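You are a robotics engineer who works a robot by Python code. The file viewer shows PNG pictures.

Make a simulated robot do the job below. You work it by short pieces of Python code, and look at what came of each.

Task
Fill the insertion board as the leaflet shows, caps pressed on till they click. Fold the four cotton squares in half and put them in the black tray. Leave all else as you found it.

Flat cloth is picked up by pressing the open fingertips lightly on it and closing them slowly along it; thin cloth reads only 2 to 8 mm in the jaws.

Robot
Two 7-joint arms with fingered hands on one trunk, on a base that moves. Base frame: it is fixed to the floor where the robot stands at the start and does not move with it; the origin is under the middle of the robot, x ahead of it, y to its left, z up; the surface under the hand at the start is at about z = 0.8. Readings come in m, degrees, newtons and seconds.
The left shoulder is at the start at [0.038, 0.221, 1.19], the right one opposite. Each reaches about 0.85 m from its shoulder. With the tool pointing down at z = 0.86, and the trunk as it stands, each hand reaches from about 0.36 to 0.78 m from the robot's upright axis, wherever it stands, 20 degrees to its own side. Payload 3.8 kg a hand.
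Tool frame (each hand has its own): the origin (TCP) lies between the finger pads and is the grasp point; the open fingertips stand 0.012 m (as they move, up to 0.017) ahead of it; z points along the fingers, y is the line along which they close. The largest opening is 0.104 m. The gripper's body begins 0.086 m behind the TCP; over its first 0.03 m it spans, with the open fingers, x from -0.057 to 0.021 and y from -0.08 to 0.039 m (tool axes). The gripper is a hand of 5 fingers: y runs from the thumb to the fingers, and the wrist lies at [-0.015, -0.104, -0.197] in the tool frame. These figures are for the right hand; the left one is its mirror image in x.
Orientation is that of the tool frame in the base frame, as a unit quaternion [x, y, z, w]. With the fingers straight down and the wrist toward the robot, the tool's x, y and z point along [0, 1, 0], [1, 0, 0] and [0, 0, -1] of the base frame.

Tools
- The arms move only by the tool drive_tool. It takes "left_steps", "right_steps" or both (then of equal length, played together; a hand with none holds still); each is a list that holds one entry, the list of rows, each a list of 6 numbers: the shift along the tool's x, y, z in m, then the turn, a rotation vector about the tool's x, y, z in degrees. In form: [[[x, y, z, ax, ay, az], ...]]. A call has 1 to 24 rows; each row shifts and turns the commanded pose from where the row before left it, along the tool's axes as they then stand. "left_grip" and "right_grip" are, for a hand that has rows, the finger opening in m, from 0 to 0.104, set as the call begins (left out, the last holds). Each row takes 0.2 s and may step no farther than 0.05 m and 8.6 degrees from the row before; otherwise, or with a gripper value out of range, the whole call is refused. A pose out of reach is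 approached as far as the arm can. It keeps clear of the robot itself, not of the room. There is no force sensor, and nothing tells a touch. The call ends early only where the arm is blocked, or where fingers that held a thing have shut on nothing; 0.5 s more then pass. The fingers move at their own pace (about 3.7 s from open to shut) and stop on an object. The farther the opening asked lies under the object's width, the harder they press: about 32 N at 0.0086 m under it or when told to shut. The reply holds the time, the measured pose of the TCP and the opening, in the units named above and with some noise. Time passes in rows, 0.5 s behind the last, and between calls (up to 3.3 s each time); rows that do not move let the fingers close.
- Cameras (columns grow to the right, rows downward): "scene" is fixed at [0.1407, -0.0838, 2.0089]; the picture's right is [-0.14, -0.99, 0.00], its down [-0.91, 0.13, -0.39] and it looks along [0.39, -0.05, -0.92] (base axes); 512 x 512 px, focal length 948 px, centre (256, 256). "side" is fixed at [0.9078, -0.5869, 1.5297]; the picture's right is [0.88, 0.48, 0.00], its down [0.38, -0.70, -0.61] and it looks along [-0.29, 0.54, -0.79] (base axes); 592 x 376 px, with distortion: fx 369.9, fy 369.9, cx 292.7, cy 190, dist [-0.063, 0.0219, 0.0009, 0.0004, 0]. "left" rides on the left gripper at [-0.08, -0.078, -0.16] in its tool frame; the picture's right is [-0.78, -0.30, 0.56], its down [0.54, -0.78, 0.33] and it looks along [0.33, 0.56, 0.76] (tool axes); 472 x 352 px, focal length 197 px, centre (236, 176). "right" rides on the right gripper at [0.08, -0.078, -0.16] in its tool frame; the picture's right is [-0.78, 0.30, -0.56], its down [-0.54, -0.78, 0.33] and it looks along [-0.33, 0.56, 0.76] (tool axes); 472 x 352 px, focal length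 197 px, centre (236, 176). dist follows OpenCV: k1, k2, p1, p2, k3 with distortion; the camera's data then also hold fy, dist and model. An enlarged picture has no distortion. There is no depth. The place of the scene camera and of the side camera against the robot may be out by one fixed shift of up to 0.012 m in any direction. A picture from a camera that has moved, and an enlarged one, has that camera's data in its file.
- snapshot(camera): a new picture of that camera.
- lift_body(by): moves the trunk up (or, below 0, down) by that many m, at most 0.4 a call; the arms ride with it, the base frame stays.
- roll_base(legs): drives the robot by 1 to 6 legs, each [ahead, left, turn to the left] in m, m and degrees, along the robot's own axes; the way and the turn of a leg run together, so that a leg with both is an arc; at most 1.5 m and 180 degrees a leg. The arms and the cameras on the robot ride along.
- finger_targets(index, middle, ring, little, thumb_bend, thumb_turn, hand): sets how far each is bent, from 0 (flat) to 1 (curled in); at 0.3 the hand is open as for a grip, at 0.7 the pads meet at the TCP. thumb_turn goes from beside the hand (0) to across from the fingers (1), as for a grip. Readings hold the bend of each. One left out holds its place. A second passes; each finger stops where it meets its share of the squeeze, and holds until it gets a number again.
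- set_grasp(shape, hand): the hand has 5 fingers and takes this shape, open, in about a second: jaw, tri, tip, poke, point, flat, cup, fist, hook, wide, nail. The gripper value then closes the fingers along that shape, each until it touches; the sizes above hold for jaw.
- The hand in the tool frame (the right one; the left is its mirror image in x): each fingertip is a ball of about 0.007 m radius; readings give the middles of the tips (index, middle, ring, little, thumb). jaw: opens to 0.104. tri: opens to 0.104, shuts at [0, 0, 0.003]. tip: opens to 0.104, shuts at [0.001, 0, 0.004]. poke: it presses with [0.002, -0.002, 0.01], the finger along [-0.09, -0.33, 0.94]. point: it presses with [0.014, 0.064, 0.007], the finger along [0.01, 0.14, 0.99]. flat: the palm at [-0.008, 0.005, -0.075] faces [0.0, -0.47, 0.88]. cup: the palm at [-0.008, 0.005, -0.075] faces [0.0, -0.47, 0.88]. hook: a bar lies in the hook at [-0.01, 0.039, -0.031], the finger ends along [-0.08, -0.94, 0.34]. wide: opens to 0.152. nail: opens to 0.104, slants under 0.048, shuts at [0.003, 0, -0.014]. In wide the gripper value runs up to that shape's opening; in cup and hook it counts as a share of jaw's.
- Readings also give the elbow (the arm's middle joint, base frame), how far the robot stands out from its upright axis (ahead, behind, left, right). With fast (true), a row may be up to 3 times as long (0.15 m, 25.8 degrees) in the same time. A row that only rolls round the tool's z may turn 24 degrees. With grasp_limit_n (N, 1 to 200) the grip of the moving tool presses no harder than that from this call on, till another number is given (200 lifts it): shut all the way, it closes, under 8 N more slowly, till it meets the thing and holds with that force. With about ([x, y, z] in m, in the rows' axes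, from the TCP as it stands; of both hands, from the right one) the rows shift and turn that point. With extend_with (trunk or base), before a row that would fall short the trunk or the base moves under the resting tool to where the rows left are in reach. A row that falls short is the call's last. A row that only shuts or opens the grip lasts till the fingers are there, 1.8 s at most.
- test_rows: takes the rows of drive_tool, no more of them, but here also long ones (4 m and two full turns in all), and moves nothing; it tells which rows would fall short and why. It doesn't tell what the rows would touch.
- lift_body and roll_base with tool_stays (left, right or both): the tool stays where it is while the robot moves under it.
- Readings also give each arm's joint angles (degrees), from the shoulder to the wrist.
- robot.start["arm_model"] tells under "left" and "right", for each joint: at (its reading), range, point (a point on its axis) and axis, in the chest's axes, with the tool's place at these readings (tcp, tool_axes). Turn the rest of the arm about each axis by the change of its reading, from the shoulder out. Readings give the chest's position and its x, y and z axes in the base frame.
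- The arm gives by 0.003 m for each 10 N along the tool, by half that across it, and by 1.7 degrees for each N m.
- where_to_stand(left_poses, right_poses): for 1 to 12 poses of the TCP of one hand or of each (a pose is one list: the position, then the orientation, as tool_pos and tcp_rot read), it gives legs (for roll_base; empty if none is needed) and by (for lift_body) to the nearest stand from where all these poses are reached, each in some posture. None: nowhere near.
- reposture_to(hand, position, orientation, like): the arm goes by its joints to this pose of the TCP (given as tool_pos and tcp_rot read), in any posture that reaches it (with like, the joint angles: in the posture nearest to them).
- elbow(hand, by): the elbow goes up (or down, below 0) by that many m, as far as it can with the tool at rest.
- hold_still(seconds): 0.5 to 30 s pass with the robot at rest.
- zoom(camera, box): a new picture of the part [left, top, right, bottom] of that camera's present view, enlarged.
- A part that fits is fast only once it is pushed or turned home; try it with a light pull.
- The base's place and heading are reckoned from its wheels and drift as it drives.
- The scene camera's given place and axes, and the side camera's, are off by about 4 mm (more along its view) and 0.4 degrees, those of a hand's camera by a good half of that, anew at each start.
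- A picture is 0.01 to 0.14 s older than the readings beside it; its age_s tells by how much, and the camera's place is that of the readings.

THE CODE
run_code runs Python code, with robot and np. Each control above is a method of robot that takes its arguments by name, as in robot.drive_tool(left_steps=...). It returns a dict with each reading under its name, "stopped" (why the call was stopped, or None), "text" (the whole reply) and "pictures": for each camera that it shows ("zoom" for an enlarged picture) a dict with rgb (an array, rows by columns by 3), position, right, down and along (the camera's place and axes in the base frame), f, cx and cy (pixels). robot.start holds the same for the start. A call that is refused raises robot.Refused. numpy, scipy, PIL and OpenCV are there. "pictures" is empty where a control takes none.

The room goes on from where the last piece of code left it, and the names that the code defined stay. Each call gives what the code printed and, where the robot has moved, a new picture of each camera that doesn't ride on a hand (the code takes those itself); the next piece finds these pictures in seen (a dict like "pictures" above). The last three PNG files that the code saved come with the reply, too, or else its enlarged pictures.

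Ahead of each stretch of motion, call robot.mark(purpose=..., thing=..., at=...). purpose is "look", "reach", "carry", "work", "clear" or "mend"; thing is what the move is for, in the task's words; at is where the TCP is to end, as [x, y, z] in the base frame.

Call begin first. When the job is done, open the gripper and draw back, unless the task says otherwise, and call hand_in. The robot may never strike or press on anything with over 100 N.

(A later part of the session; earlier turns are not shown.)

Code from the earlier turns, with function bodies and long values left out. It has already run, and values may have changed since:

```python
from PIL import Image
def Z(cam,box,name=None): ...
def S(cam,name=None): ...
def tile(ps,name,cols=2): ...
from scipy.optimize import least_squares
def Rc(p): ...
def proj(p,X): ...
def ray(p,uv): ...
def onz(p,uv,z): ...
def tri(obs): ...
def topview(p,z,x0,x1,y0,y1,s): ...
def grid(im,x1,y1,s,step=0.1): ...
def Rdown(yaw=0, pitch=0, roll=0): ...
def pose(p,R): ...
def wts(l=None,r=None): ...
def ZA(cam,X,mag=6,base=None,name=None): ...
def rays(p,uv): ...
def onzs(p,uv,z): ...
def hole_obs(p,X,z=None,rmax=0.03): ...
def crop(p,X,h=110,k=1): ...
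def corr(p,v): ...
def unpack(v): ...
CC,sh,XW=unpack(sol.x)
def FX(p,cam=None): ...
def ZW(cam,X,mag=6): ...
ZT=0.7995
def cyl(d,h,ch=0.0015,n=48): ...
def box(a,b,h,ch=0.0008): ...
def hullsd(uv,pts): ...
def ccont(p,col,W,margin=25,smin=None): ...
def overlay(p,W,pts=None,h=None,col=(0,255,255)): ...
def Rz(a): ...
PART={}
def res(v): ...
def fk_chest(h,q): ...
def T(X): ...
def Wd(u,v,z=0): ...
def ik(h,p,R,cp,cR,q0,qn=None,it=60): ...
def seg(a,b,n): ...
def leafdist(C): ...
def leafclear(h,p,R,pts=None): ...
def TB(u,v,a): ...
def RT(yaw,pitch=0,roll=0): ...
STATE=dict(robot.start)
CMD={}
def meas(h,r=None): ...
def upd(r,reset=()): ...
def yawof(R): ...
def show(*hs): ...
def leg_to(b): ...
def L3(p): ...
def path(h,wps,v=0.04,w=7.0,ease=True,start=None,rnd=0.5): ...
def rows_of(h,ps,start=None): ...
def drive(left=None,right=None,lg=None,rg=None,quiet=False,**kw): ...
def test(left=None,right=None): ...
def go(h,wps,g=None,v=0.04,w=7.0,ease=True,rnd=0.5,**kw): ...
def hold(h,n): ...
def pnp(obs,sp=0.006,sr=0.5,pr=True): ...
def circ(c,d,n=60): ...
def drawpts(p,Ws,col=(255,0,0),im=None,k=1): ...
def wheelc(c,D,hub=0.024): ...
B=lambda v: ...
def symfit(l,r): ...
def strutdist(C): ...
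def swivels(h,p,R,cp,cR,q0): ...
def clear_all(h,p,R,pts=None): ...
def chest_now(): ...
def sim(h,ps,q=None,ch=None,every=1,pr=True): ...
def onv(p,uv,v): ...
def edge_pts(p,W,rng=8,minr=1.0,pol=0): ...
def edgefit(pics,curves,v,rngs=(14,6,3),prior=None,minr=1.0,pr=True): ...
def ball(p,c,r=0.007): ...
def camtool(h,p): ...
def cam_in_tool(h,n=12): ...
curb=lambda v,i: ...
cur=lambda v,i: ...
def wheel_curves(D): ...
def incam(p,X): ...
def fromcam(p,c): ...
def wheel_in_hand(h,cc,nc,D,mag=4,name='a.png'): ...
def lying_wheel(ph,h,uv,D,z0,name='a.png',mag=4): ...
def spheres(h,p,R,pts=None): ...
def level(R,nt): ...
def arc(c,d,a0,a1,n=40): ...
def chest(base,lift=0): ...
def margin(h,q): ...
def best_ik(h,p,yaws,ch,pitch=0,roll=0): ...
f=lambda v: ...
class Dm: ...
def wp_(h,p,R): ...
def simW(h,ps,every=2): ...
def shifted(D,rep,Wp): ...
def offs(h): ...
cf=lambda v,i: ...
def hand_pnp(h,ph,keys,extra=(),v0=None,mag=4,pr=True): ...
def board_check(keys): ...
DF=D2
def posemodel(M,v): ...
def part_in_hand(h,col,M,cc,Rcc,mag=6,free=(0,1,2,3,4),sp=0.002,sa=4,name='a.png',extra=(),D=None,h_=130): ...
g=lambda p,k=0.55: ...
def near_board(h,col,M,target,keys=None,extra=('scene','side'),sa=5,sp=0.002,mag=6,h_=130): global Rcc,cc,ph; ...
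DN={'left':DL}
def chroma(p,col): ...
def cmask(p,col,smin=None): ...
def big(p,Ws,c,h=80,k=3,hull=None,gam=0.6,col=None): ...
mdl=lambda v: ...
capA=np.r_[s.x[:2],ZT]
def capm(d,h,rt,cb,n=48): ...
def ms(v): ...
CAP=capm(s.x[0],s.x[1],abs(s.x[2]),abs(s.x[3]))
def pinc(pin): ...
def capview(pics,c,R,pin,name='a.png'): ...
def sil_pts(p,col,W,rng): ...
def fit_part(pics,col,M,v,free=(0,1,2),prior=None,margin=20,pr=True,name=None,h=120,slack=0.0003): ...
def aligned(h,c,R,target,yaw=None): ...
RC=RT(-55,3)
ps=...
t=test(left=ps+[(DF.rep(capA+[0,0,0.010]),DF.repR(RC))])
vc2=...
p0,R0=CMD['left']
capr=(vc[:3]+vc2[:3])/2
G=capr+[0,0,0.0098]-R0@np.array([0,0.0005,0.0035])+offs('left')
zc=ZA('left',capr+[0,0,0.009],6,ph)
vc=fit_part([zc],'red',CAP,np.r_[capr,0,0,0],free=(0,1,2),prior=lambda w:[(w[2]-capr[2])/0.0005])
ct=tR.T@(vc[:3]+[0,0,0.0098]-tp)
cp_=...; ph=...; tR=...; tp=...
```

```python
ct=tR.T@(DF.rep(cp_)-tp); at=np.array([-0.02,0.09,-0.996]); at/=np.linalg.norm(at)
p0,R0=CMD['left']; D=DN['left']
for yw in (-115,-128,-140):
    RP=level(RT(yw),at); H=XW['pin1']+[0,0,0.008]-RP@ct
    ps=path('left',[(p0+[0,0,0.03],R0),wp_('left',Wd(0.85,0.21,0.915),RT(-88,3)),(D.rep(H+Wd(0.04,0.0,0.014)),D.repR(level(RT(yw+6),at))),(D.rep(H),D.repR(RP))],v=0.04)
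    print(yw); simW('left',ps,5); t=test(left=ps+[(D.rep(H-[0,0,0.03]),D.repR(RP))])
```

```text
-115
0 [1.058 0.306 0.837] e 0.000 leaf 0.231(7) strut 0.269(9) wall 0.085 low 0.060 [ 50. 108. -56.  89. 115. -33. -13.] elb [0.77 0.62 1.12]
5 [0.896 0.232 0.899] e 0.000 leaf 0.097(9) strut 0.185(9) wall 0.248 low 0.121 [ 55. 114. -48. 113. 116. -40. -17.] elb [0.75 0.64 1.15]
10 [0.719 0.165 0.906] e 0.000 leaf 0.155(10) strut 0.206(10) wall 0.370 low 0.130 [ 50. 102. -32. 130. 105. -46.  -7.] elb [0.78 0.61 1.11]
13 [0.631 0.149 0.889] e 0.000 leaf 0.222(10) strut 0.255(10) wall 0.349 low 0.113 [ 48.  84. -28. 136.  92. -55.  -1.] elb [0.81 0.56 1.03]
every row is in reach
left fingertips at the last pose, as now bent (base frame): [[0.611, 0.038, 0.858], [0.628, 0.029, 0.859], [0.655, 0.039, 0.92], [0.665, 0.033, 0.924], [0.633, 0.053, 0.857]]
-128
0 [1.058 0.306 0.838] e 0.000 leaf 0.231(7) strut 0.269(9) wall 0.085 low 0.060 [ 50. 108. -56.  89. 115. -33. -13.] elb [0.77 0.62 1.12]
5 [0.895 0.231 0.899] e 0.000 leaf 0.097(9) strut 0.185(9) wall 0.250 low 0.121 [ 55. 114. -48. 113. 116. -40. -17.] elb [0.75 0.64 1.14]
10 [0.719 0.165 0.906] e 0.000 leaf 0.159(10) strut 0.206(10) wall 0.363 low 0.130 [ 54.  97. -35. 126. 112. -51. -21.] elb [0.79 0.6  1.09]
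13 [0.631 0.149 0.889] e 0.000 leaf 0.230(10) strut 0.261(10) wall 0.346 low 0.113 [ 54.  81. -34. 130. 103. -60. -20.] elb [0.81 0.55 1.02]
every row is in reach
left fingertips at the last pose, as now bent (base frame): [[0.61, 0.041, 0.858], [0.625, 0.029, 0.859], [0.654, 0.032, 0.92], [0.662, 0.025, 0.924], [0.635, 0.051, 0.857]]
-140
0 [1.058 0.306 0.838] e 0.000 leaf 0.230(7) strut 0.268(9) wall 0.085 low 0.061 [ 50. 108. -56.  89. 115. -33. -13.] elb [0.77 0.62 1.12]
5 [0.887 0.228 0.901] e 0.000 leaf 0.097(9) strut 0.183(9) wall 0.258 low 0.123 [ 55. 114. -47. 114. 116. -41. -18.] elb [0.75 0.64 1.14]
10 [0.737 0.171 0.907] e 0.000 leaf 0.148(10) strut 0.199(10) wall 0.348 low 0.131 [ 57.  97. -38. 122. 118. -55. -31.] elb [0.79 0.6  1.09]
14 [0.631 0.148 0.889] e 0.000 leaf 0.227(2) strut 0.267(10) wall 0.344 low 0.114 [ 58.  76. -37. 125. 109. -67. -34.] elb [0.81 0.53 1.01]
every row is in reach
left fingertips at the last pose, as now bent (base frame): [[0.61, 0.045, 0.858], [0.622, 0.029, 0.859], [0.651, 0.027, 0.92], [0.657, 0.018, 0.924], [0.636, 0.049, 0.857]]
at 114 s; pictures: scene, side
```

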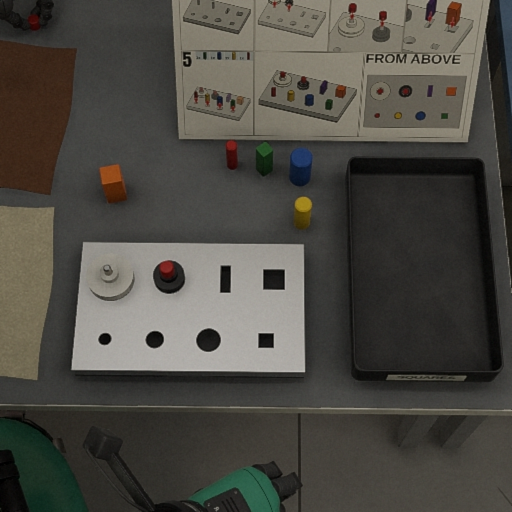

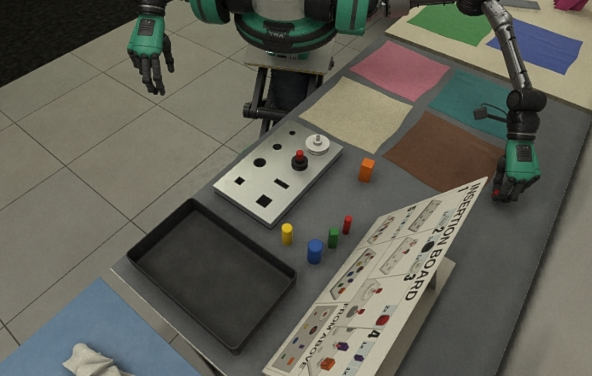

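```python
yw=-120; RP=level(RT(yw),at); H=XW['pin1']+[0,0,0.007]-RP@ct
ps=[(p0+[0,0,0.006],R0)]
ps+=path('left',[(p0+[0,0,0.035],R0),wp_('left',Wd(0.85,0.21,0.915),RT(-88,3)),(D.rep(H+Wd(0.04,0.0,0.014)),D.repR(level(RT(yw+6),at))),(D.rep(H),D.repR(RP))],v=0.04,start=ps[0])
robot.mark(purpose='carry',thing='red cap',at=L3(D.rep(XW['pin1'])))
drive(left=ps); print(STATE['left_fingertips'])
c,R=near_board('left','red',CAP,XW['pin1'],h_=95)
c,R=near_board('left','red',CAP,XW['pin1'],h_=95)
Image.fromarray(ph['rgb']).save('b.png')
```

```text
left pos [0.627  0.0432 0.8893] T [0.6125 0.1409 0.8893] yaw -130.7 z [-0.071 -0.053 -0.996] cmd-meas mm [ 0.2  2.  -0.8] deg [-0.   0.2  0. ] open 0.0123 q [50.5, 82.1, -30.2, 133.8, 96.2, -57.4, -8.1]
t 117.3 base [0.3473, 0.4118, -75.8] chest [0.3602, 0.3709, 1.066] [0.0624, -0.2429, 0.968] [-0.146, 0.311]
[[-0.0084, 0.0126, 0.0045], [0.0088, 0.011, 0.0031], [0.0249, -0.0041, -0.0652], [0.0374, -0.0048, -0.0716], [0.0002, -0.0125, 0.0017]]
holes used 3 corr [13.7  3.8  0.3] [-0.03 -0.01  1.67]
fit [(130, np.float64(0.47)), (42, np.float64(0.31)), (7, np.float64(0.76))] slack mm [0.04 0.09 0.33 0.2  0.23 0.21]
part [0.6432 0.0466 0.8759] axis [-0.007 -0.024  1.   ] yaw -63.3 shift mm [ 0.5  0.4 -1.2]
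base off target mm [ 0.49 -1.22  7.03] tilt deg [-0.4 -1.4]
holes used 3 corr [13.7  3.9  0.3] [-0.05 -0.01  1.67]
fit [(131, np.float64(0.39)), (42, np.float64(0.42)), (14, np.float64(1.03))] slack mm [-0.03 -0.09  0.12  0.14  0.11  0.35]
part [0.6433 0.0466 0.8756] axis [-0.01  -0.035  1.   ] yaw -63.2 shift mm [ 0.2 -0.  -0.3]
base off target mm [ 0.67 -1.23  6.66] tilt deg [-0.6 -2. ]
at 117 s; pictures: scene, side, a.png, b.png
```

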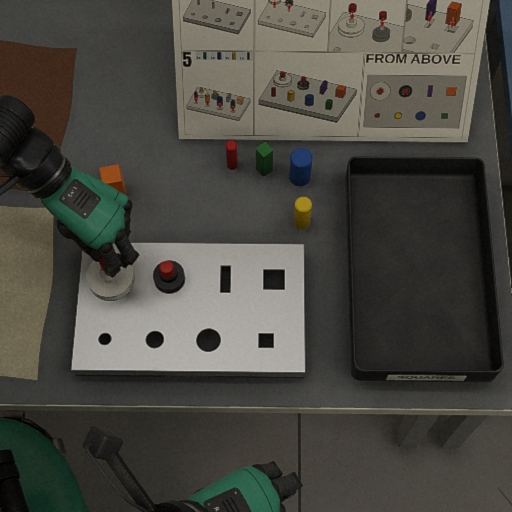

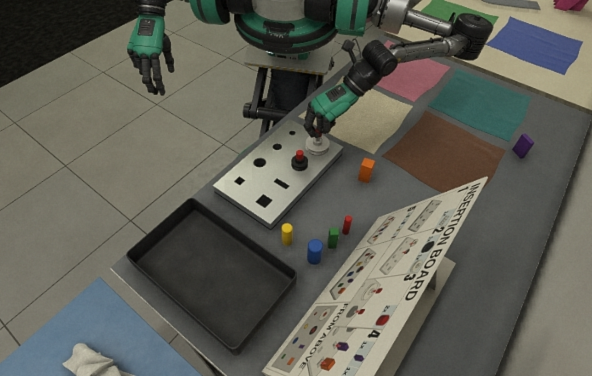

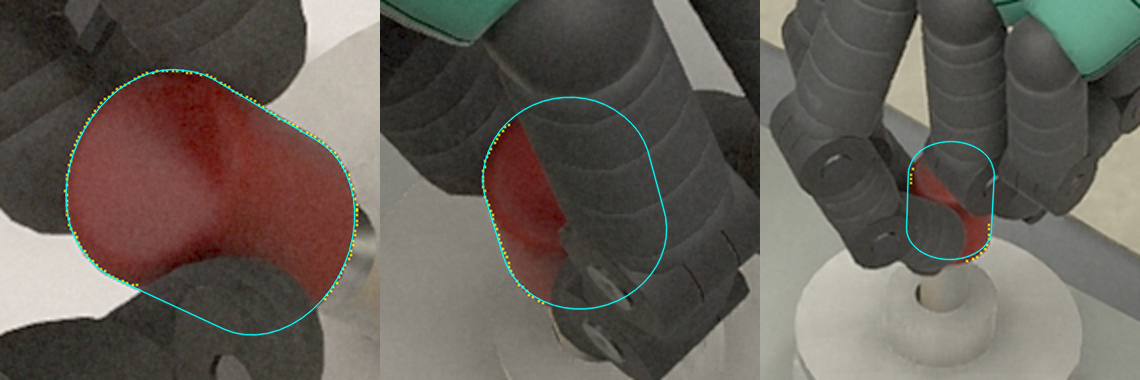

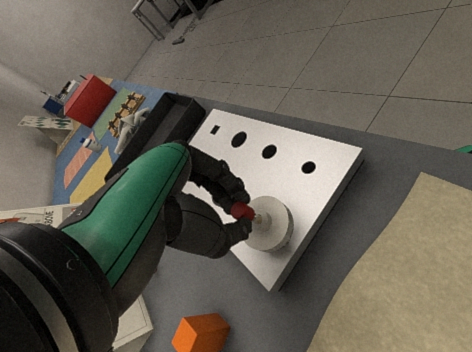

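```python
robot.mark(purpose='work',thing='red cap',at=L3(DN['left'].rep(XW['pin1']-[0,0,0.002])))
pA_,RA=aligned('left',c,R,XW['pin1']+[0,0,0.0025])
drive(left=[(pA_-[0,0,z],RA) for z in(0,0.0015,0.0035,0.006,0.009)]); print(STATE['left_fingertips'])
c,R=near_board('left','red',CAP,XW['pin1'],h_=95)
```

```text
left pos [0.6267 0.045  0.8763] T [0.6119 0.1427 0.8763] yaw -130.8 z [-0.083 -0.086 -0.993] cmd-meas mm [ 0.   1.9 -1. ] deg [-0.1  0.1 -0. ] open 0.012 q [47.1, 86.1, -31.0, 135.3, 96.3, -50.2, -10.3]
t 118.7 base [0.3474, 0.4118, -75.8] chest [0.3602, 0.371, 1.0658] [0.0624, -0.243, 0.968] [-0.146, 0.311]
[[-0.0084, 0.0126, 0.0045], [0.0076, 0.0114, 0.0036], [0.0249, -0.0041, -0.0652], [0.0374, -0.0048, -0.0716], [0.0002, -0.0125, 0.0017]]
holes used 3 corr [13.6  4.   0.3] [-0.04 -0.01  1.66]
fit [(129, np.float64(0.54)), (39, np.float64(0.34)), (18, np.float64(1.14))] slack mm [ 0.08 -0.25 -0.05  0.21  0.09  0.14]
part [0.6427 0.0481 0.8622] axis [ 0.016 -0.013  1.   ] yaw -63.3 shift mm [-0.4  0.2 -0.5]
base off target mm [-0.    0.33 -6.7 ] tilt deg [ 0.9 -0.7]
at 119 s; pictures: scene, side, a.png
```

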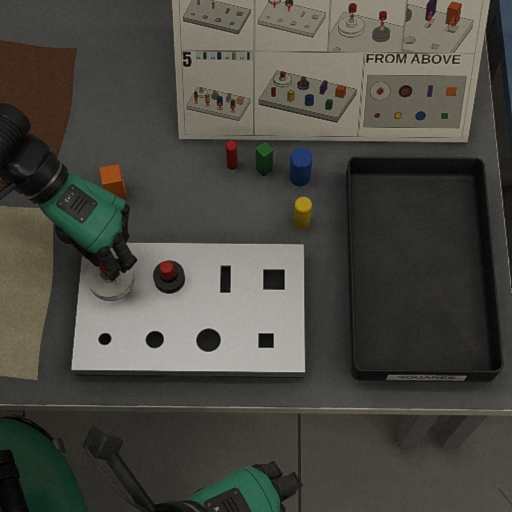

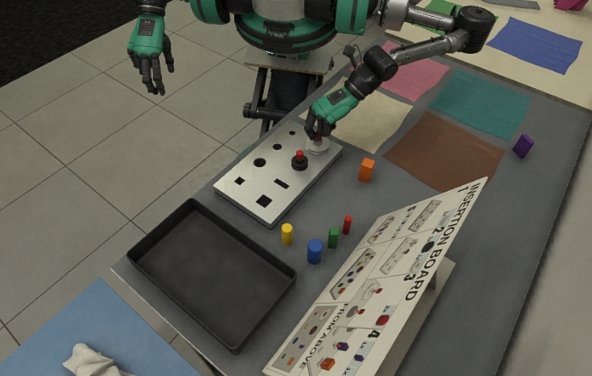

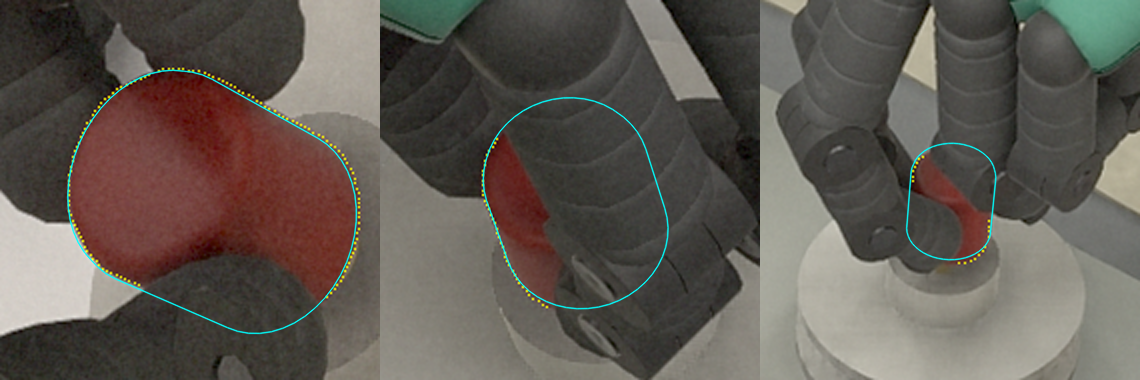

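```python
p0,R0=CMD['left']
drive(left=[(p0-[0,0,z],R0) for z in(0.004,0.008,0.012,0.0145,0.0162)])
c,R=near_board('left','red',CAP,XW['pin1'],h_=95,sp=0.004)
drive(left=[(p0-[0,0,z],R0) for z in(0.010,0.005,0.002,0.0003)])
c,R=near_board('left','red',CAP,XW['pin1'],h_=95,sp=0.004)
```

```text
left pos [0.6267 0.0449 0.8676] T [0.6119 0.1426 0.8676] yaw -130.8 z [-0.084 -0.099 -0.992] cmd-meas mm [ 0.   2.  -8.5] deg [ 0.6  0.1 -0. ] open 0.0132 q [45.7, 86.6, -31.8, 135.3, 95.2, -47.9, -10.9]
t 120.1 base [0.3474, 0.4118, -75.8] chest [0.3594, 0.3722, 1.0661] [0.0616, -0.2416, 0.9684] [-0.146, 0.311]
holes used 3 corr [13.7  4.   0.5] [-0.01 -0.01  1.66]
fit [(94, np.float64(0.35)), (36, np.float64(0.19)), (15, np.float64(0.23))] slack mm [-0.2  -0.26 -0.09  0.14  0.35  0.37]
part [0.6426 0.0479 0.8576] axis [-0.005  0.     1.   ] yaw -63.3 shift mm [-0.1  0.1  4. ]
base off target mm [ -0.04   0.11 -11.32] tilt deg [-0.3  0. ]
left pos [0.6269 0.0451 0.8714] T [0.6121 0.1428 0.8714] yaw -130.7 z [-0.082 -0.084 -0.993] cmd-meas mm [-0.2  1.8  3.6] deg [-0.2  0.2 -0.1] open 0.012 q [46.5, 86.2, -31.1, 135.4, 95.7, -49.7, -10.2]
t 121.4 base [0.3473, 0.4118, -75.8] chest [0.3606, 0.3702, 1.0657] [0.063, -0.2439, 0.9677] [-0.146, 0.311]
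holes used 3 corr [13.8  3.9  0.4] [-0.02 -0.01  1.67]
fit [(129, np.float64(0.33)), (38, np.float64(0.28)), (14, np.float64(0.49))] slack mm [ 0.08 -0.26  0.1   0.33  0.07  0.4 ]
part [0.6428 0.0481 0.8583] axis [-0.005 -0.018  1.   ] yaw -63.3 shift mm [ 0.1 -0.2 -2.8]
base off target mm [  0.08   0.34 -10.57] tilt deg [-0.3 -1. ]
at 121 s; pictures: scene, side, a.png
```

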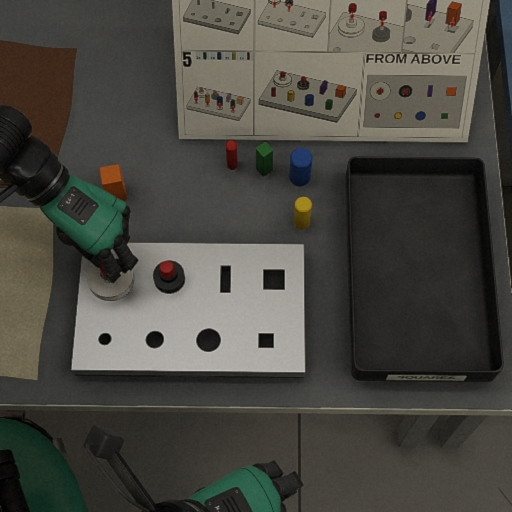

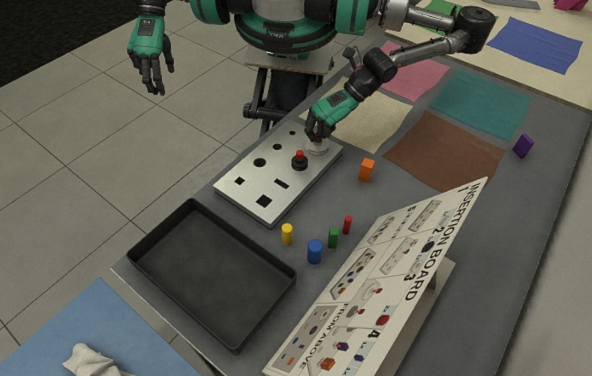

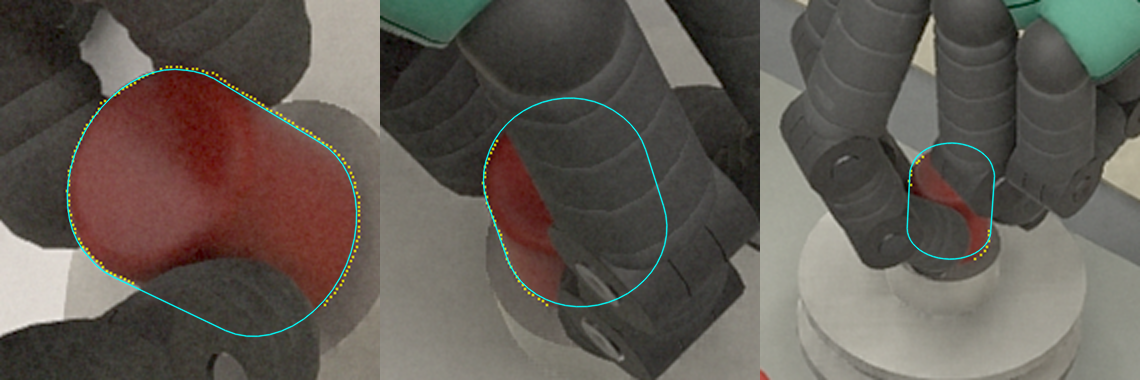

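```python
p0,R0=CMD['left']
robot.mark(purpose='clear',thing='red cap',at=L3(p0+[0,0,0.04]))
drive(left=[(p0-[0,0,0.004],R0)],lg=0.036,quiet=True); print(STATE['left_opening'])
pur=np.r_[PART['purple'][:2],ZT]; pyaw=PART['purple'][5]*1000
p0,R0=CMD['left']; RC=Rdown(pyaw-90,4)
robot.mark(purpose='reach',thing='purple block',at=L3(DF.rep(pur+[0,0,0.05])))
ps=path('left',[(p0+[0,0,0.045],R0),wp_('left',Wd(0.85,0.30,0.93),RT(-80)),(DF.rep(pur+Wd(-0.04,-0.02,0.11)),DF.repR(RC)),(DF.rep(pur+[0,0,0.088]),DF.repR(RC))],v=0.045)
simW('left',ps,3); t=test(left=ps+[(DF.rep(pur+[0,0,0.05]),DF.repR(RC))])
def fit_box(pics,col,v,dims,freez=True,freedim=False,name='a.png',h=150):
    "v: x,y,z,yaw(deg); upright box"
    M=box(*dims,0.001)@Rz(v[3]).T
    w=fit_part(pics,col,M,np.r_[v[:3],0,0,0],free=(0,1,2,5) if freez else (0,1,5),name=name,h=h)
    return np.r_[w[:3],v[3]+np.degrees(w[5]*10)]
DIM=dict(purple=(0.0125,0.0376,0.06),orange=(0.0274,0.0274,0.06),green=(0.0184,0.0184,0.06))
if t.startswith('every') and STATE['left_opening']>0.03:
    drive(left=ps)
    ph=S('left'); zc=ZA('left',DF.rep(pur+[0,0,0.03]),3.5,ph)
    pp=[ZW('scene',XW['pin1'],6),ZW('side',XW['pin1'],6)]
    vq=fit_part(pp,'red',CAP,np.r_[XW['pin1']-[0,0,0.0115],0,0,0],name='c.png'); print('cap on pin1',(vq[:3]-XW['pin1'])*1000)
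    tile([ph,zc,ZW('side',pur+[0,0,0.05],6)],'b.png',3)
```

```text
0.0366
0 [0.63  0.15  0.896] e 0.000 leaf 0.230(10) strut 0.263(10) wall 0.350 low 0.122 [ 49.  87. -29. 135.  99. -52. -10.] elb [0.8  0.57 1.04]
3 [0.726 0.216 0.922] e 0.000 leaf 0.180(10) strut 0.243(10) wall 0.386 low 0.145 [ 56. 119. -40. 135. 124. -40. -21.] elb [0.74 0.65 1.16]
6 [0.829 0.288 0.927] e 0.000 leaf 0.179(9) strut 0.259(9) wall 0.316 low 0.148 [ 62. 132. -52. 128. 129. -40. -24.] elb [0.69 0.68 1.19]
9 [0.912 0.363 0.924] e 0.000 leaf 0.227(9) strut 0.316(9) wall 0.230 low 0.145 [ 62. 139. -62. 121. 129. -35. -21.] elb [0.65 0.7  1.2 ]
12 [0.987 0.437 0.917] e 0.000 leaf 0.318(9) strut 0.401(9) wall 0.158 low 0.139 [ 59. 142. -69. 113. 129. -29. -14.] elb [0.65 0.69 1.22]
15 [1.061 0.492 0.891] e 0.000 leaf 0.388(0) strut 0.469(9) wall 0.086 low 0.115 [ 60. 133. -75.  97. 129. -28. -15.] elb [0.68 0.69 1.19]
every row is in reach
left fingertips at the last pose, as now bent (base frame): [[1.124, 0.278, 0.854], [1.137, 0.291, 0.854], [1.123, 0.328, 0.911], [1.129, 0.337, 0.919], [1.095, 0.321, 0.852]]
left pos [1.1128 0.3027 0.8937] T [1.0516 0.4733 0.8937] yaw -45.1 z [ 0.052 -0.048 -0.998] cmd-meas mm [ 0.4  0.4 -1.8] deg [-0.1  0.2  0. ] open 0.0372 q [61.7, 133.2, -75.2, 96.8, 126.0, -29.3, -13.2]
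t 126.5 base [0.3474, 0.4118, -75.8] chest [0.3599, 0.3712, 1.0665] [0.0621, -0.2421, 0.9683] [-0.146, 0.311]
fit [(124, np.float64(0.19)), (68, np.float64(0.27))] slack mm [-0.06  0.13  0.05  0.1 ]
cap on pin1 [  0.0153   0.0437 -11.7462]
at 127 s; pictures: scene, side, c.png, b.png
```

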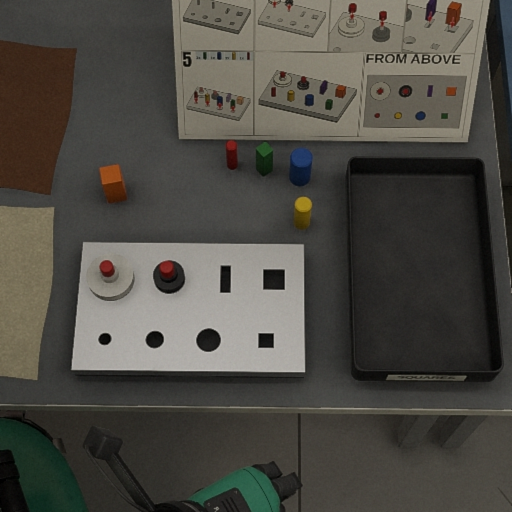

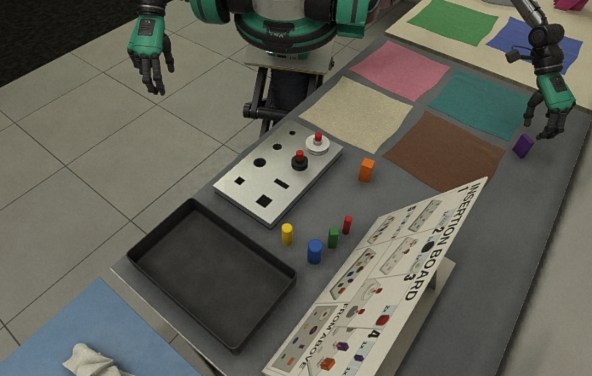

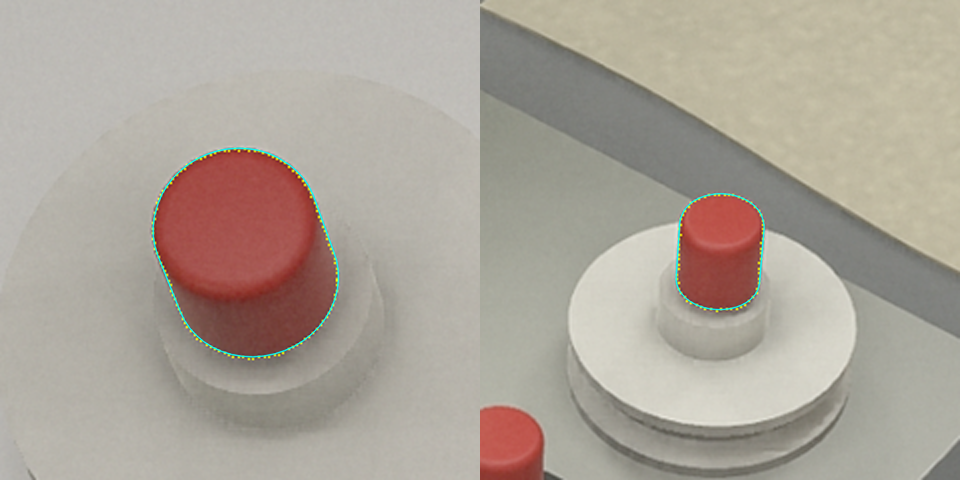

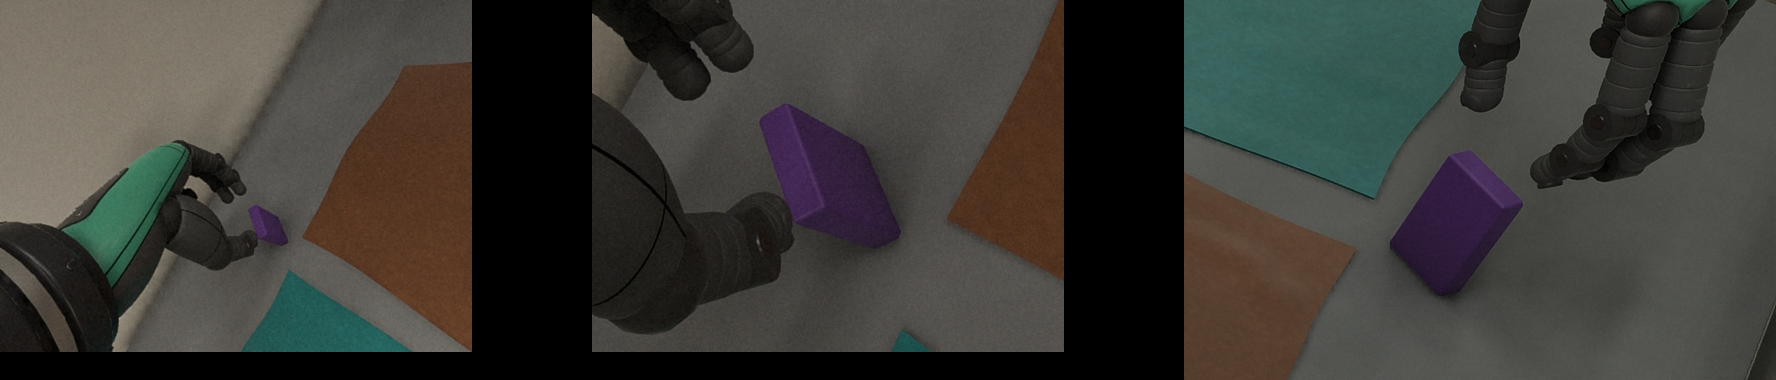

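```python
zsd=ZW('side',pur+[0,0,0.03],6)
def fit_dims(pics,col,v,dims):
    x=np.r_[v[:3],v[3]/1000,dims]
    mdl=lambda x:box(x[4],x[5],x[6],0.001)@Rz(x[3]*1000).T+x[:3]
    for rng in (12,4,2.5):
        pts=[sil_pts(p,col,mdl(x),rng) for p in pics]
        s=least_squares(lambda x:np.r_[np.concatenate([hullsd(proj(p,mdl(x)),q)[0] for p,q in zip(pics,pts)]),(x[2]-v[2])/0.0002],x,x_scale=0.001,loss='soft_l1'); x=s.x
    print(col,x*1000,np.median(np.abs(s.fun))); return x
x=fit_dims([zsd],'purple',np.r_[pur,pyaw],DIM['purple'])
x=fit_dims([zc],'purple',np.r_[DF.rep(pur),pyaw-1.6],DIM['purple'])
for k in('orange','green'):
    c_=np.r_[PART[k][:2],ZT]; x=fit_dims([ZW('scene',c_+[0,0,0.03],5),ZW('side',c_+[0,0,0.03],6)],k,np.r_[c_,PART[k][5]*1000],DIM[k]); PART[k]=np.r_[x[:2],x[4:7],x[3]]
vb=fit_box([zc],'purple',np.r_[DF.rep(pur),pyaw-1.6],DIM['purple']); print(vb,(vb[:3]-DF.rep(pur))*1000)
p0,R0=CMD['left']
for yw in (vb[3],vb[3]-180):
    RG=Rdown(yw,4); G=vb[:3]+[0,0,0.048]-RG@np.array([0,0,0.0035])+offs('left')
    ps=path('left',[(G+[0,0,0.030],RG),(G,RG)],v=0.015,w=8,rnd=0.25)
    simW('left',ps,5); t=test(left=ps)
```

```text
purple [1125.3343  318.1381  799.5      45.8565   12.3414   36.9469   59.0208] 0.09891685989094867
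purple [1111.5557  303.5646  803.9352   44.798    12.0411   37.0516   58.6097] 0.21122917801403673
orange [785.5149  32.7646 799.0395   3.7885  27.5246  27.7577  59.1573] 0.21489115101939937
green [ 793.8416 -182.1782  798.6104   30.5582   18.1762   18.1467   59.7684] 0.2864156608015378
fit [(174, np.float64(0.21))] slack mm [-0.  0.]
[ 1.1142  0.3035  0.7983 44.6299] [ 1.0406  0.3579 -5.6026]
0 [1.061 0.492 0.891] e 0.000 leaf 0.377(0) strut 0.465(0) wall 0.088 low 0.114 [ 56. 134. -74.  99. 125. -25.  -5.] elb [0.68 0.68 1.2 ]
5 [1.061 0.492 0.885] e 0.000 leaf 0.297(0) strut 0.386(0) wall 0.080 low 0.108 [ 18. 145. -61. 107.  88. -21.  86.] elb [0.7  0.56 1.28]
10 [1.062 0.493 0.878] e 0.000 leaf 0.275(0) strut 0.365(0) wall 0.093 low 0.102 [  3. 142. -47.  97. 104. -50. 111.] elb [0.73 0.5  1.27]
13 [1.062 0.493 0.848] e 0.000 leaf 0.281(2) strut 0.367(0) wall 0.097 low 0.071 [ -2. 139. -45.  95. 105. -51. 117.] elb [0.75 0.49 1.25]
every row is in reach
left fingertips at the last pose, as now bent (base frame): [[1.138, 0.315, 0.848], [1.126, 0.327, 0.848], [1.089, 0.313, 0.905], [1.08, 0.32, 0.912], [1.096, 0.285, 0.847]]
0 [1.061 0.492 0.891] e 0.000 leaf 0.396(9) strut 0.465(9) wall 0.085 low 0.114 [ 67. 131. -77.  94. 128. -33. -21.] elb [0.68 0.7  1.17]
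5 [1.062 0.492 0.885] e 0.000 leaf 0.374(9) strut 0.446(9) wall 0.083 low 0.108 [ 87. 116. -82.  68. 138. -69. -70.] elb [0.73 0.68 1.09]
10 [1.062 0.493 0.878] e 0.000 leaf 0.377(9) strut 0.454(9) wall 0.022 low 0.102 [  90.   88.  -69.   25.  122. -110. -110.] elb [0.8  0.57 1.06]
13 [1.062 0.493 0.848] e 0.003 leaf 0.383(9) strut 0.453(10) wall 0.013 low 0.071 [ 106.   80. -112.   11.  143. -111. -124.] elb [0.81 0.53 1.05]
left hand would fall short: row 14 (row 14: joint 6 at its end (1 is at the shoulder); short by 0.007 m and 0.0 degrees; the last pose is in reach with the trunk moved by -0.05 m; with extend_with the robot looks for a place from which the rows are in reach)
left fingertips at the last pose, as now bent (base frame): [[1.091, 0.291, 0.848], [1.103, 0.279, 0.848], [1.14, 0.293, 0.905], [1.149, 0.286, 0.912], [1.133, 0.321, 0.847]]
at 127 s; pictures: scene, side, a.png
```

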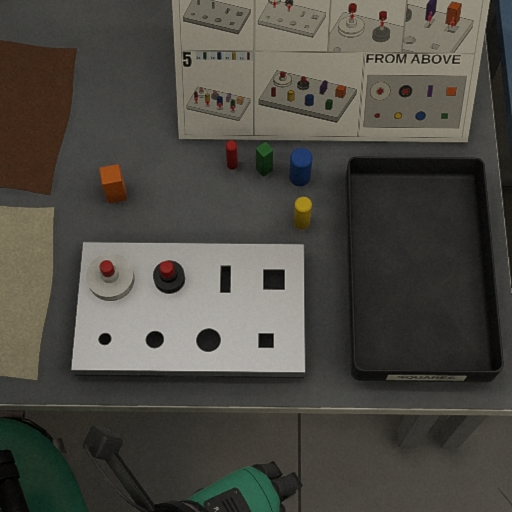

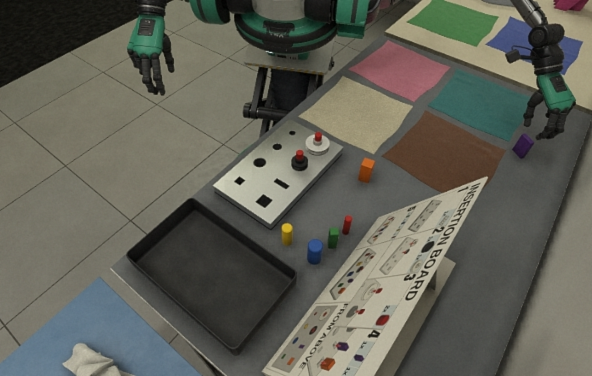

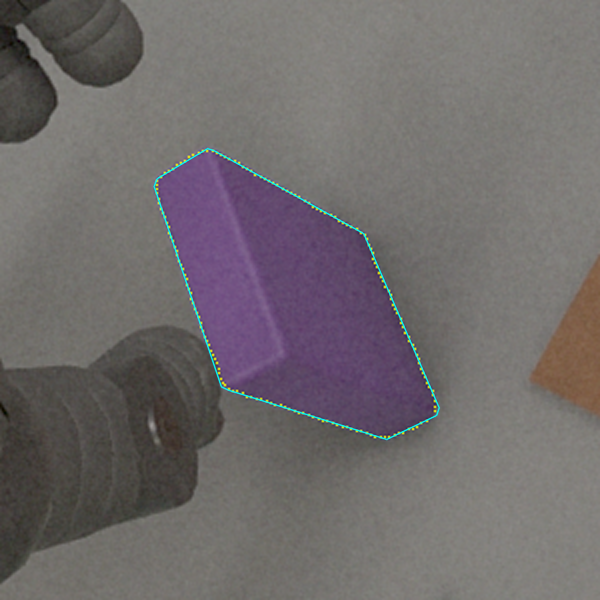

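```python
DIM=dict(purple=(0.0122,0.037,0.059),orange=(0.0276,0.0276,0.059),green=(0.0182,0.0182,0.059))
vb=fit_box([zc],'purple',np.r_[DF.rep(pur),pyaw-1.6],DIM['purple']); print(vb,(vb[:3]-DF.rep(pur))*1000)
RG=Rdown(vb[3]-90,2); G=vb[:3]+[0,0,0.047]-RG@np.array([0,0.0,0.0035])+offs('left')
D=DN['left']; H=XW['purple']+[0,0,0.05+0.01]
ps=path('left',[(G,RG),(G+[0,0,0.05],RG),wp_('left',Wd(0.82,0.17,0.95),RT(-18)),(D.rep(H+Wd(0.04,0.01,0.03)),D.repR(RT(-2))),(D.rep(H),D.repR(RT(0,2))),(D.rep(H-[0,0,0.035]),D.repR(RT(0,2)))],v=0.045)
simW('left',ps,2); t=test(left=ps)
```

```text
fit [(174, np.float64(0.21))] slack mm [-0.  0.]
[ 1.112   0.3036  0.8029 44.6252] [-1.1944  0.4454 -1.0604]
0 [1.06  0.492 0.866] e 0.000 leaf 0.384(0) strut 0.467(9) wall 0.086 low 0.088 [ 62. 131. -78.  96. 126. -28. -14.] elb [0.69 0.69 1.18]
2 [1.031 0.454 0.907] e 0.000 leaf 0.349(0) strut 0.428(9) wall 0.116 low 0.128 [ 52. 137. -68. 105. 123. -27.  -0.] elb [0.68 0.67 1.22]
4 [0.98  0.385 0.917] e 0.000 leaf 0.278(9) strut 0.358(9) wall 0.167 low 0.138 [ 39. 145. -56. 118. 111. -22.  30.] elb [0.66 0.63 1.27]
6 [0.929 0.317 0.928] e 0.000 leaf 0.205(9) strut 0.292(9) wall 0.218 low 0.148 [ 35. 145. -42. 126.  93. -31.  61.] elb [0.67 0.61 1.28]
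8 [0.879 0.249 0.938] e 0.000 leaf 0.140(9) strut 0.228(9) wall 0.267 low 0.158 [ 26. 145. -23. 128.  91. -41.  80.] elb [0.68 0.57 1.29]
10 [0.827 0.181 0.944] e 0.000 leaf 0.098(9) strut 0.177(9) wall 0.317 low 0.164 [ 13. 145.  -2. 126.  93. -53.  95.] elb [0.69 0.52 1.29]
12 [0.772 0.116 0.939] e 0.000 leaf 0.102(9) strut 0.151(9) wall 0.370 low 0.159 [ -5. 145.  20. 119.  94. -67. 108.] elb [0.71 0.45 1.28]
14 [0.715 0.053 0.927] e 0.000 leaf 0.140(9) strut 0.156(9) wall 0.414 low 0.147 [-31. 145.  48. 108.  88. -87. 119.] elb [0.74 0.37 1.22]
16 [ 0.654 -0.     0.905] e 0.028 leaf 0.181(9) strut 0.188(9) wall 0.394 low 0.125 [ -64.  145.   84.  102.   69. -109.  124.] elb [0.76 0.31 1.1 ]
18 [ 0.631 -0.006  0.853] e 0.049 leaf 0.177(9) strut 0.183(9) wall 0.393 low 0.074 [ -64.  145.   77.  106.   69. -103.  132.] elb [0.76 0.31 1.1 ]
every row is in reach
left fingertips at the last pose, as now bent (base frame): [[0.623, -0.121, 0.85], [0.626, -0.104, 0.85], [0.595, -0.083, 0.908], [0.596, -0.072, 0.915], [0.574, -0.104, 0.85]]
at 127 s; pictures: scene, side, a.png
```

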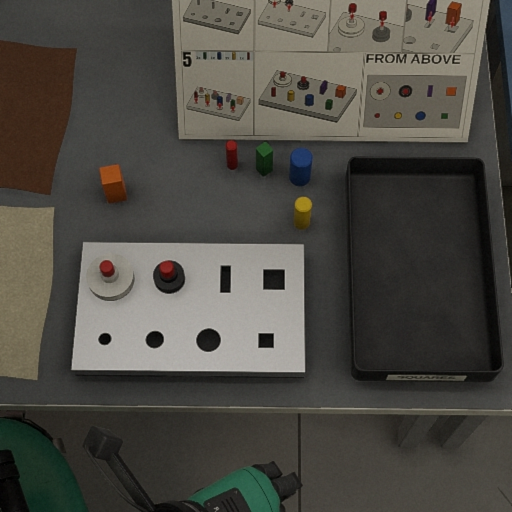

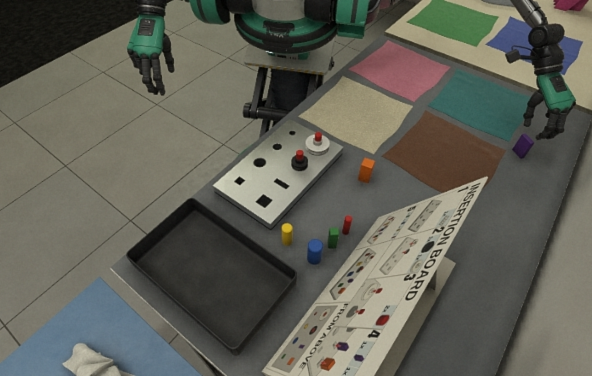

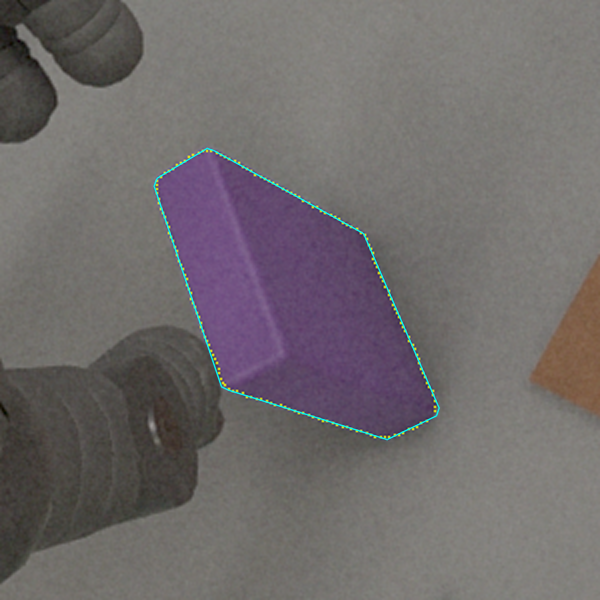

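```python
p0,R0=CMD['left']
ps=[(np.r_[G[:2],p0[2]-z],RG) for z in(0.002,0.008,0.017,0.028)]+[(G+[0,0,0.005],RG),(G,RG)]; print(p0[2]-G[2])
drive(left=ps,lg=0.056)
tp,tR=meas('left'); ph=S('left'); zc=ZA('left',vb[:3]+[0,0,0.035],3.5,ph)
vb=fit_box([zc],'purple',vb,DIM['purple']); ct=tR.T@(vb[:3]+[0,0,0.047]-tp); print(vb,'grip point in tool',ct,'yaw',yawof(tR))
if abs(ct[0])<0.0015 and abs(ct[1])<0.003:
    drive(left=hold('left',1),lg=0.030,grasp_limit_n=24); print(STATE['left_fingertips'])
    MB={k:box(*d,0.001) for k,d in DIM.items()}
    cc=incam(zc,vb[:3]); Rcc=Rc(zc)@Rz(vb[3])
    cc,Rcc,cp_,cR_,ph=part_in_hand('left','purple',MB['purple'],cc,Rcc,mag=3.5,free=range(6),sp=0.002,sa=3,h_=170)
```

```text
0.04032814932387563
left pos [1.1122 0.3034 0.8531] T [1.0509 0.4739 0.8531] yaw -45.4 z [ 0.025 -0.024 -0.999] cmd-meas mm [ 0.1  0.7 -1.5] deg [-0.   0.   0.1] open 0.0546 q [61.9, 129.5, -79.1, 95.6, 125.0, -27.1, -13.8]
t 128.3 base [0.3474, 0.4118, -75.8] chest [0.36, 0.3713, 1.0665] [0.0622, -0.242, 0.9683] [-0.146, 0.311]
fit [(200, np.float64(0.22))] slack mm [-0.  0.]
[ 1.112   0.3035  0.8027 44.4418] grip point in tool [-0.0001 -0.0003  0.0034] yaw -45.440081373960666
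left pos [1.1122 0.3036 0.8533] T [1.0509 0.4741 0.8533] yaw -45.4 z [ 0.025 -0.024 -0.999] cmd-meas mm [ 0.1  0.5 -1.7] deg [-0.   0.   0.1] open 0.0291 q [61.8, 129.5, -79.1, 95.6, 125.0, -27.1, -13.8]
t 129.4 base [0.3473, 0.4118, -75.8] chest [0.36, 0.3713, 1.0665] [0.0621, -0.242, 0.9683] [-0.146, 0.311]
[[-0.0101, 0.0277, 0.0045], [0.0091, 0.0137, 0.0001], [0.0248, -0.0068, -0.0598], [0.0356, -0.0076, -0.066], [0.002, -0.0166, 0.0]]
fit [(164, np.float64(0.23))] slack mm [-0. -0.]
part [1.1161 0.3018 0.8045] axis [-0.004 -0.087  0.996] yaw 34.7 shift mm [ 4.  -1.8  1.6]
at 129 s; pictures: scene, side, a.png
```

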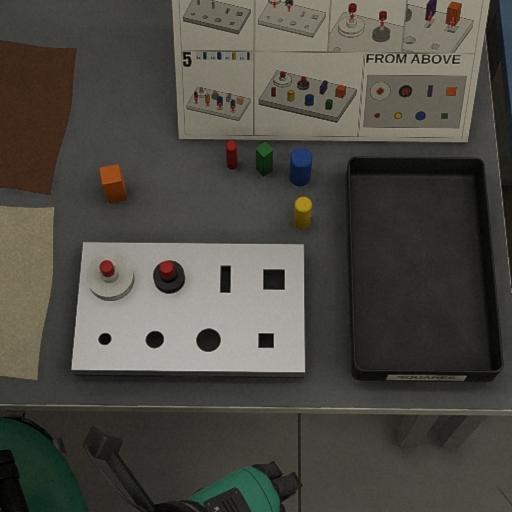

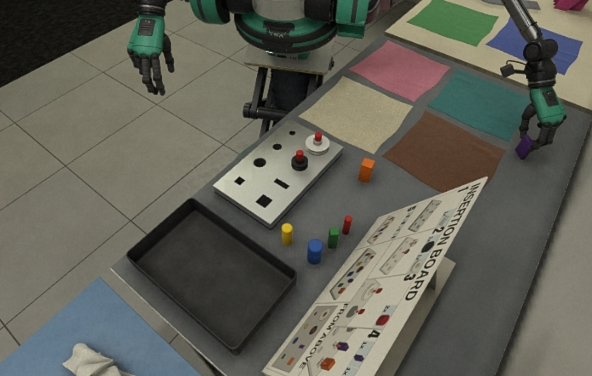

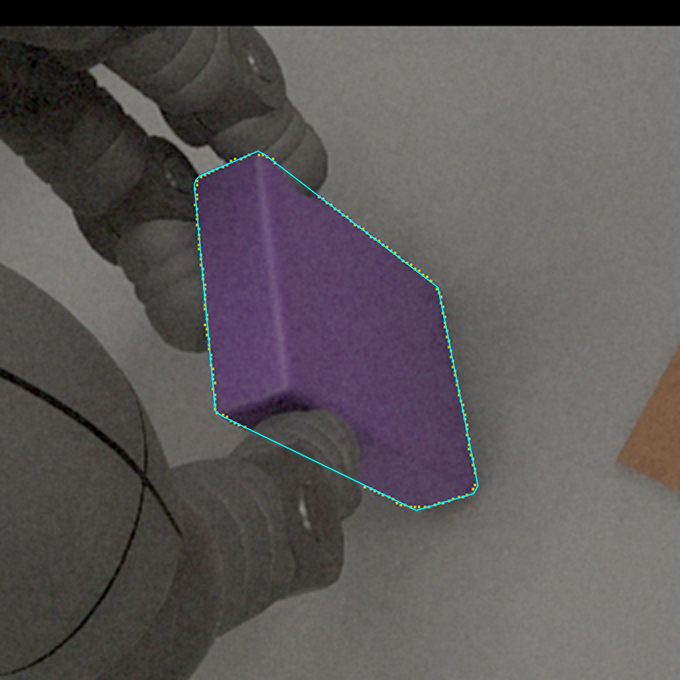

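```python
robot.mark(purpose='mend',thing='purple block',at=L3(CMD['left'][0]))
drive(left=hold('left',1),lg=0.06); print(STATE['left_fingertips'])
tp,tR=meas('left'); ph=S('left'); zc=ZA('left',vb[:3]+[0,0,0.035],3.5,ph)
vb=fit_box([zc],'purple',np.r_[cp_[:2],vb[2],34.7],DIM['purple']); ct=tR.T@(vb[:3]+[0,0,0.047]-tp); print(vb,'grip point in tool',ct,'yaw',yawof(tR))
RG=Rdown(vb[3],4); G=vb[:3]+[0,0,0.047]-RG@np.array([0,0.0,0.0035])+offs('left')
ps=path('left',[(G,RG)],w=8); simW('left',ps,4); t=test(left=ps)
```

```text
left pos [1.1123 0.3035 0.8532] T [1.051  0.4741 0.8532] yaw -45.4 z [ 0.025 -0.024 -0.999] cmd-meas mm [ 0.   0.6 -1.6] deg [-0.   0.   0.1] open 0.0597 q [61.8, 129.5, -79.1, 95.6, 125.0, -27.1, -13.8]
t 130.9 base [0.3474, 0.4118, -75.8] chest [0.36, 0.3712, 1.0665] [0.0622, -0.2421, 0.9683] [-0.146, 0.311]
[[-0.0091, 0.0367, 0.004], [0.0093, 0.0368, 0.0034], [0.0251, -0.0066, -0.0552], [0.0359, -0.0072, -0.0622], [0.0004, -0.0379, 0.0026]]
fit [(198, np.float64(0.23))] slack mm [-0.  0.]
[ 1.1166  0.3016  0.8028 33.7212] grip point in tool [0.0017 0.0042 0.0036] yaw -45.440081373960666
0 [1.06  0.493 0.851] e 0.000 leaf 0.373(0) strut 0.461(0) wall 0.088 low 0.073 [ 56. 131. -77.  98. 123. -23.  -5.] elb [0.7  0.68 1.19]
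4 [1.062 0.492 0.851] e 0.000 leaf 0.309(0) strut 0.398(0) wall 0.079 low 0.073 [  8. 144. -64. 105.  82.  -6.  90.] elb [0.71 0.53 1.28]
8 [1.064 0.492 0.851] e 0.000 leaf 0.276(0) strut 0.363(0) wall 0.083 low 0.074 [  2. 143. -53. 103.  95. -32. 108.] elb [0.73 0.5  1.27]
10 [1.064 0.491 0.851] e 0.000 leaf 0.275(0) strut 0.361(0) wall 0.088 low 0.075 [ -1. 142. -49.  99. 101. -41. 112.] elb [0.73 0.49 1.26]
every row is in reach
left fingertips at the last pose, as now bent (base frame): [[1.152, 0.315, 0.853], [1.142, 0.329, 0.853], [1.093, 0.316, 0.909], [1.086, 0.324, 0.915], [1.085, 0.28, 0.848]]
at 131 s; pictures: scene, side, a.png
```

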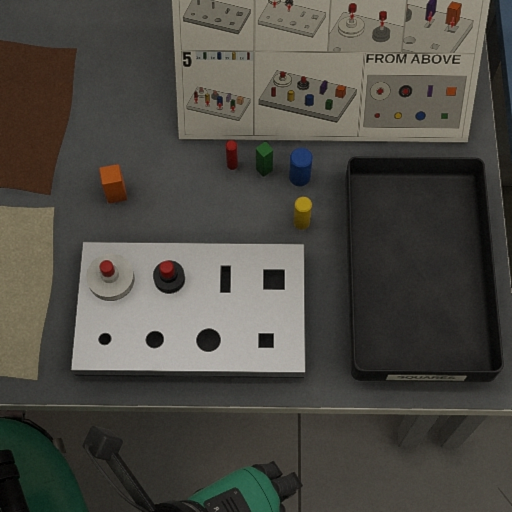

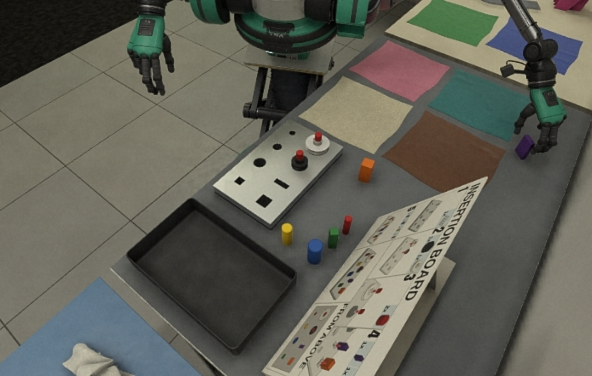

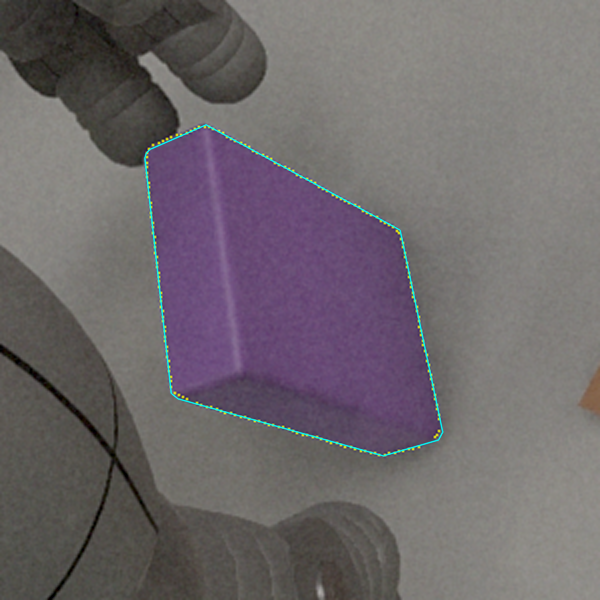

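```python
p0,R0=CMD['left']
ps=path('left',[(G+[0,0,0.028],Rdown(-40,2)),(G+[0,0,0.030],Rdown(vb[3]-8,4)),(G+[0,0,0.012],RG)],v=0.015,w=7,rnd=0.4)
t=test(left=ps)
if t.startswith('every'):
    drive(left=ps,lg=0.04)
    tp,tR=meas('left'); ph=S('left'); zc=ZA('left',vb[:3]+[0,0,0.035],3.5,ph)
    vb=fit_box([zc],'purple',vb,DIM['purple']); ct=tR.T@(vb[:3]+[0,0,0.047]-tp); print(vb,'grip point in tool',ct,'yaw',yawof(tR))
```

```text
every row is in reach
left fingertips at the last pose, as now bent (base frame): [[1.152, 0.314, 0.864], [1.142, 0.329, 0.864], [1.093, 0.316, 0.921], [1.086, 0.324, 0.927], [1.085, 0.28, 0.86]]
left pos [1.1165 0.3012 0.8645] T [1.0555 0.4724 0.8645] yaw 33.9 z [ 0.061  0.033 -0.998] cmd-meas mm [-0.1  0.9 -0.8] deg [ 0.3  0.2 -0.2] open 0.0393 q [14.1, 134.1, -47.5, 99.1, 89.2, -54.5, 112.1]
t 134.1 base [0.3474, 0.4118, -75.8] chest [0.3601, 0.3718, 1.0671] [0.062, -0.2412, 0.9685] [-0.146, 0.311]
fit [(178, np.float64(0.29))] slack mm [ 0. -0.]
[ 1.1166  0.2985  0.8041 33.8014] grip point in tool [-0.0022 -0.0023  0.0133] yaw 33.90790697900433
at 134 s; pictures: scene, side, a.png
```

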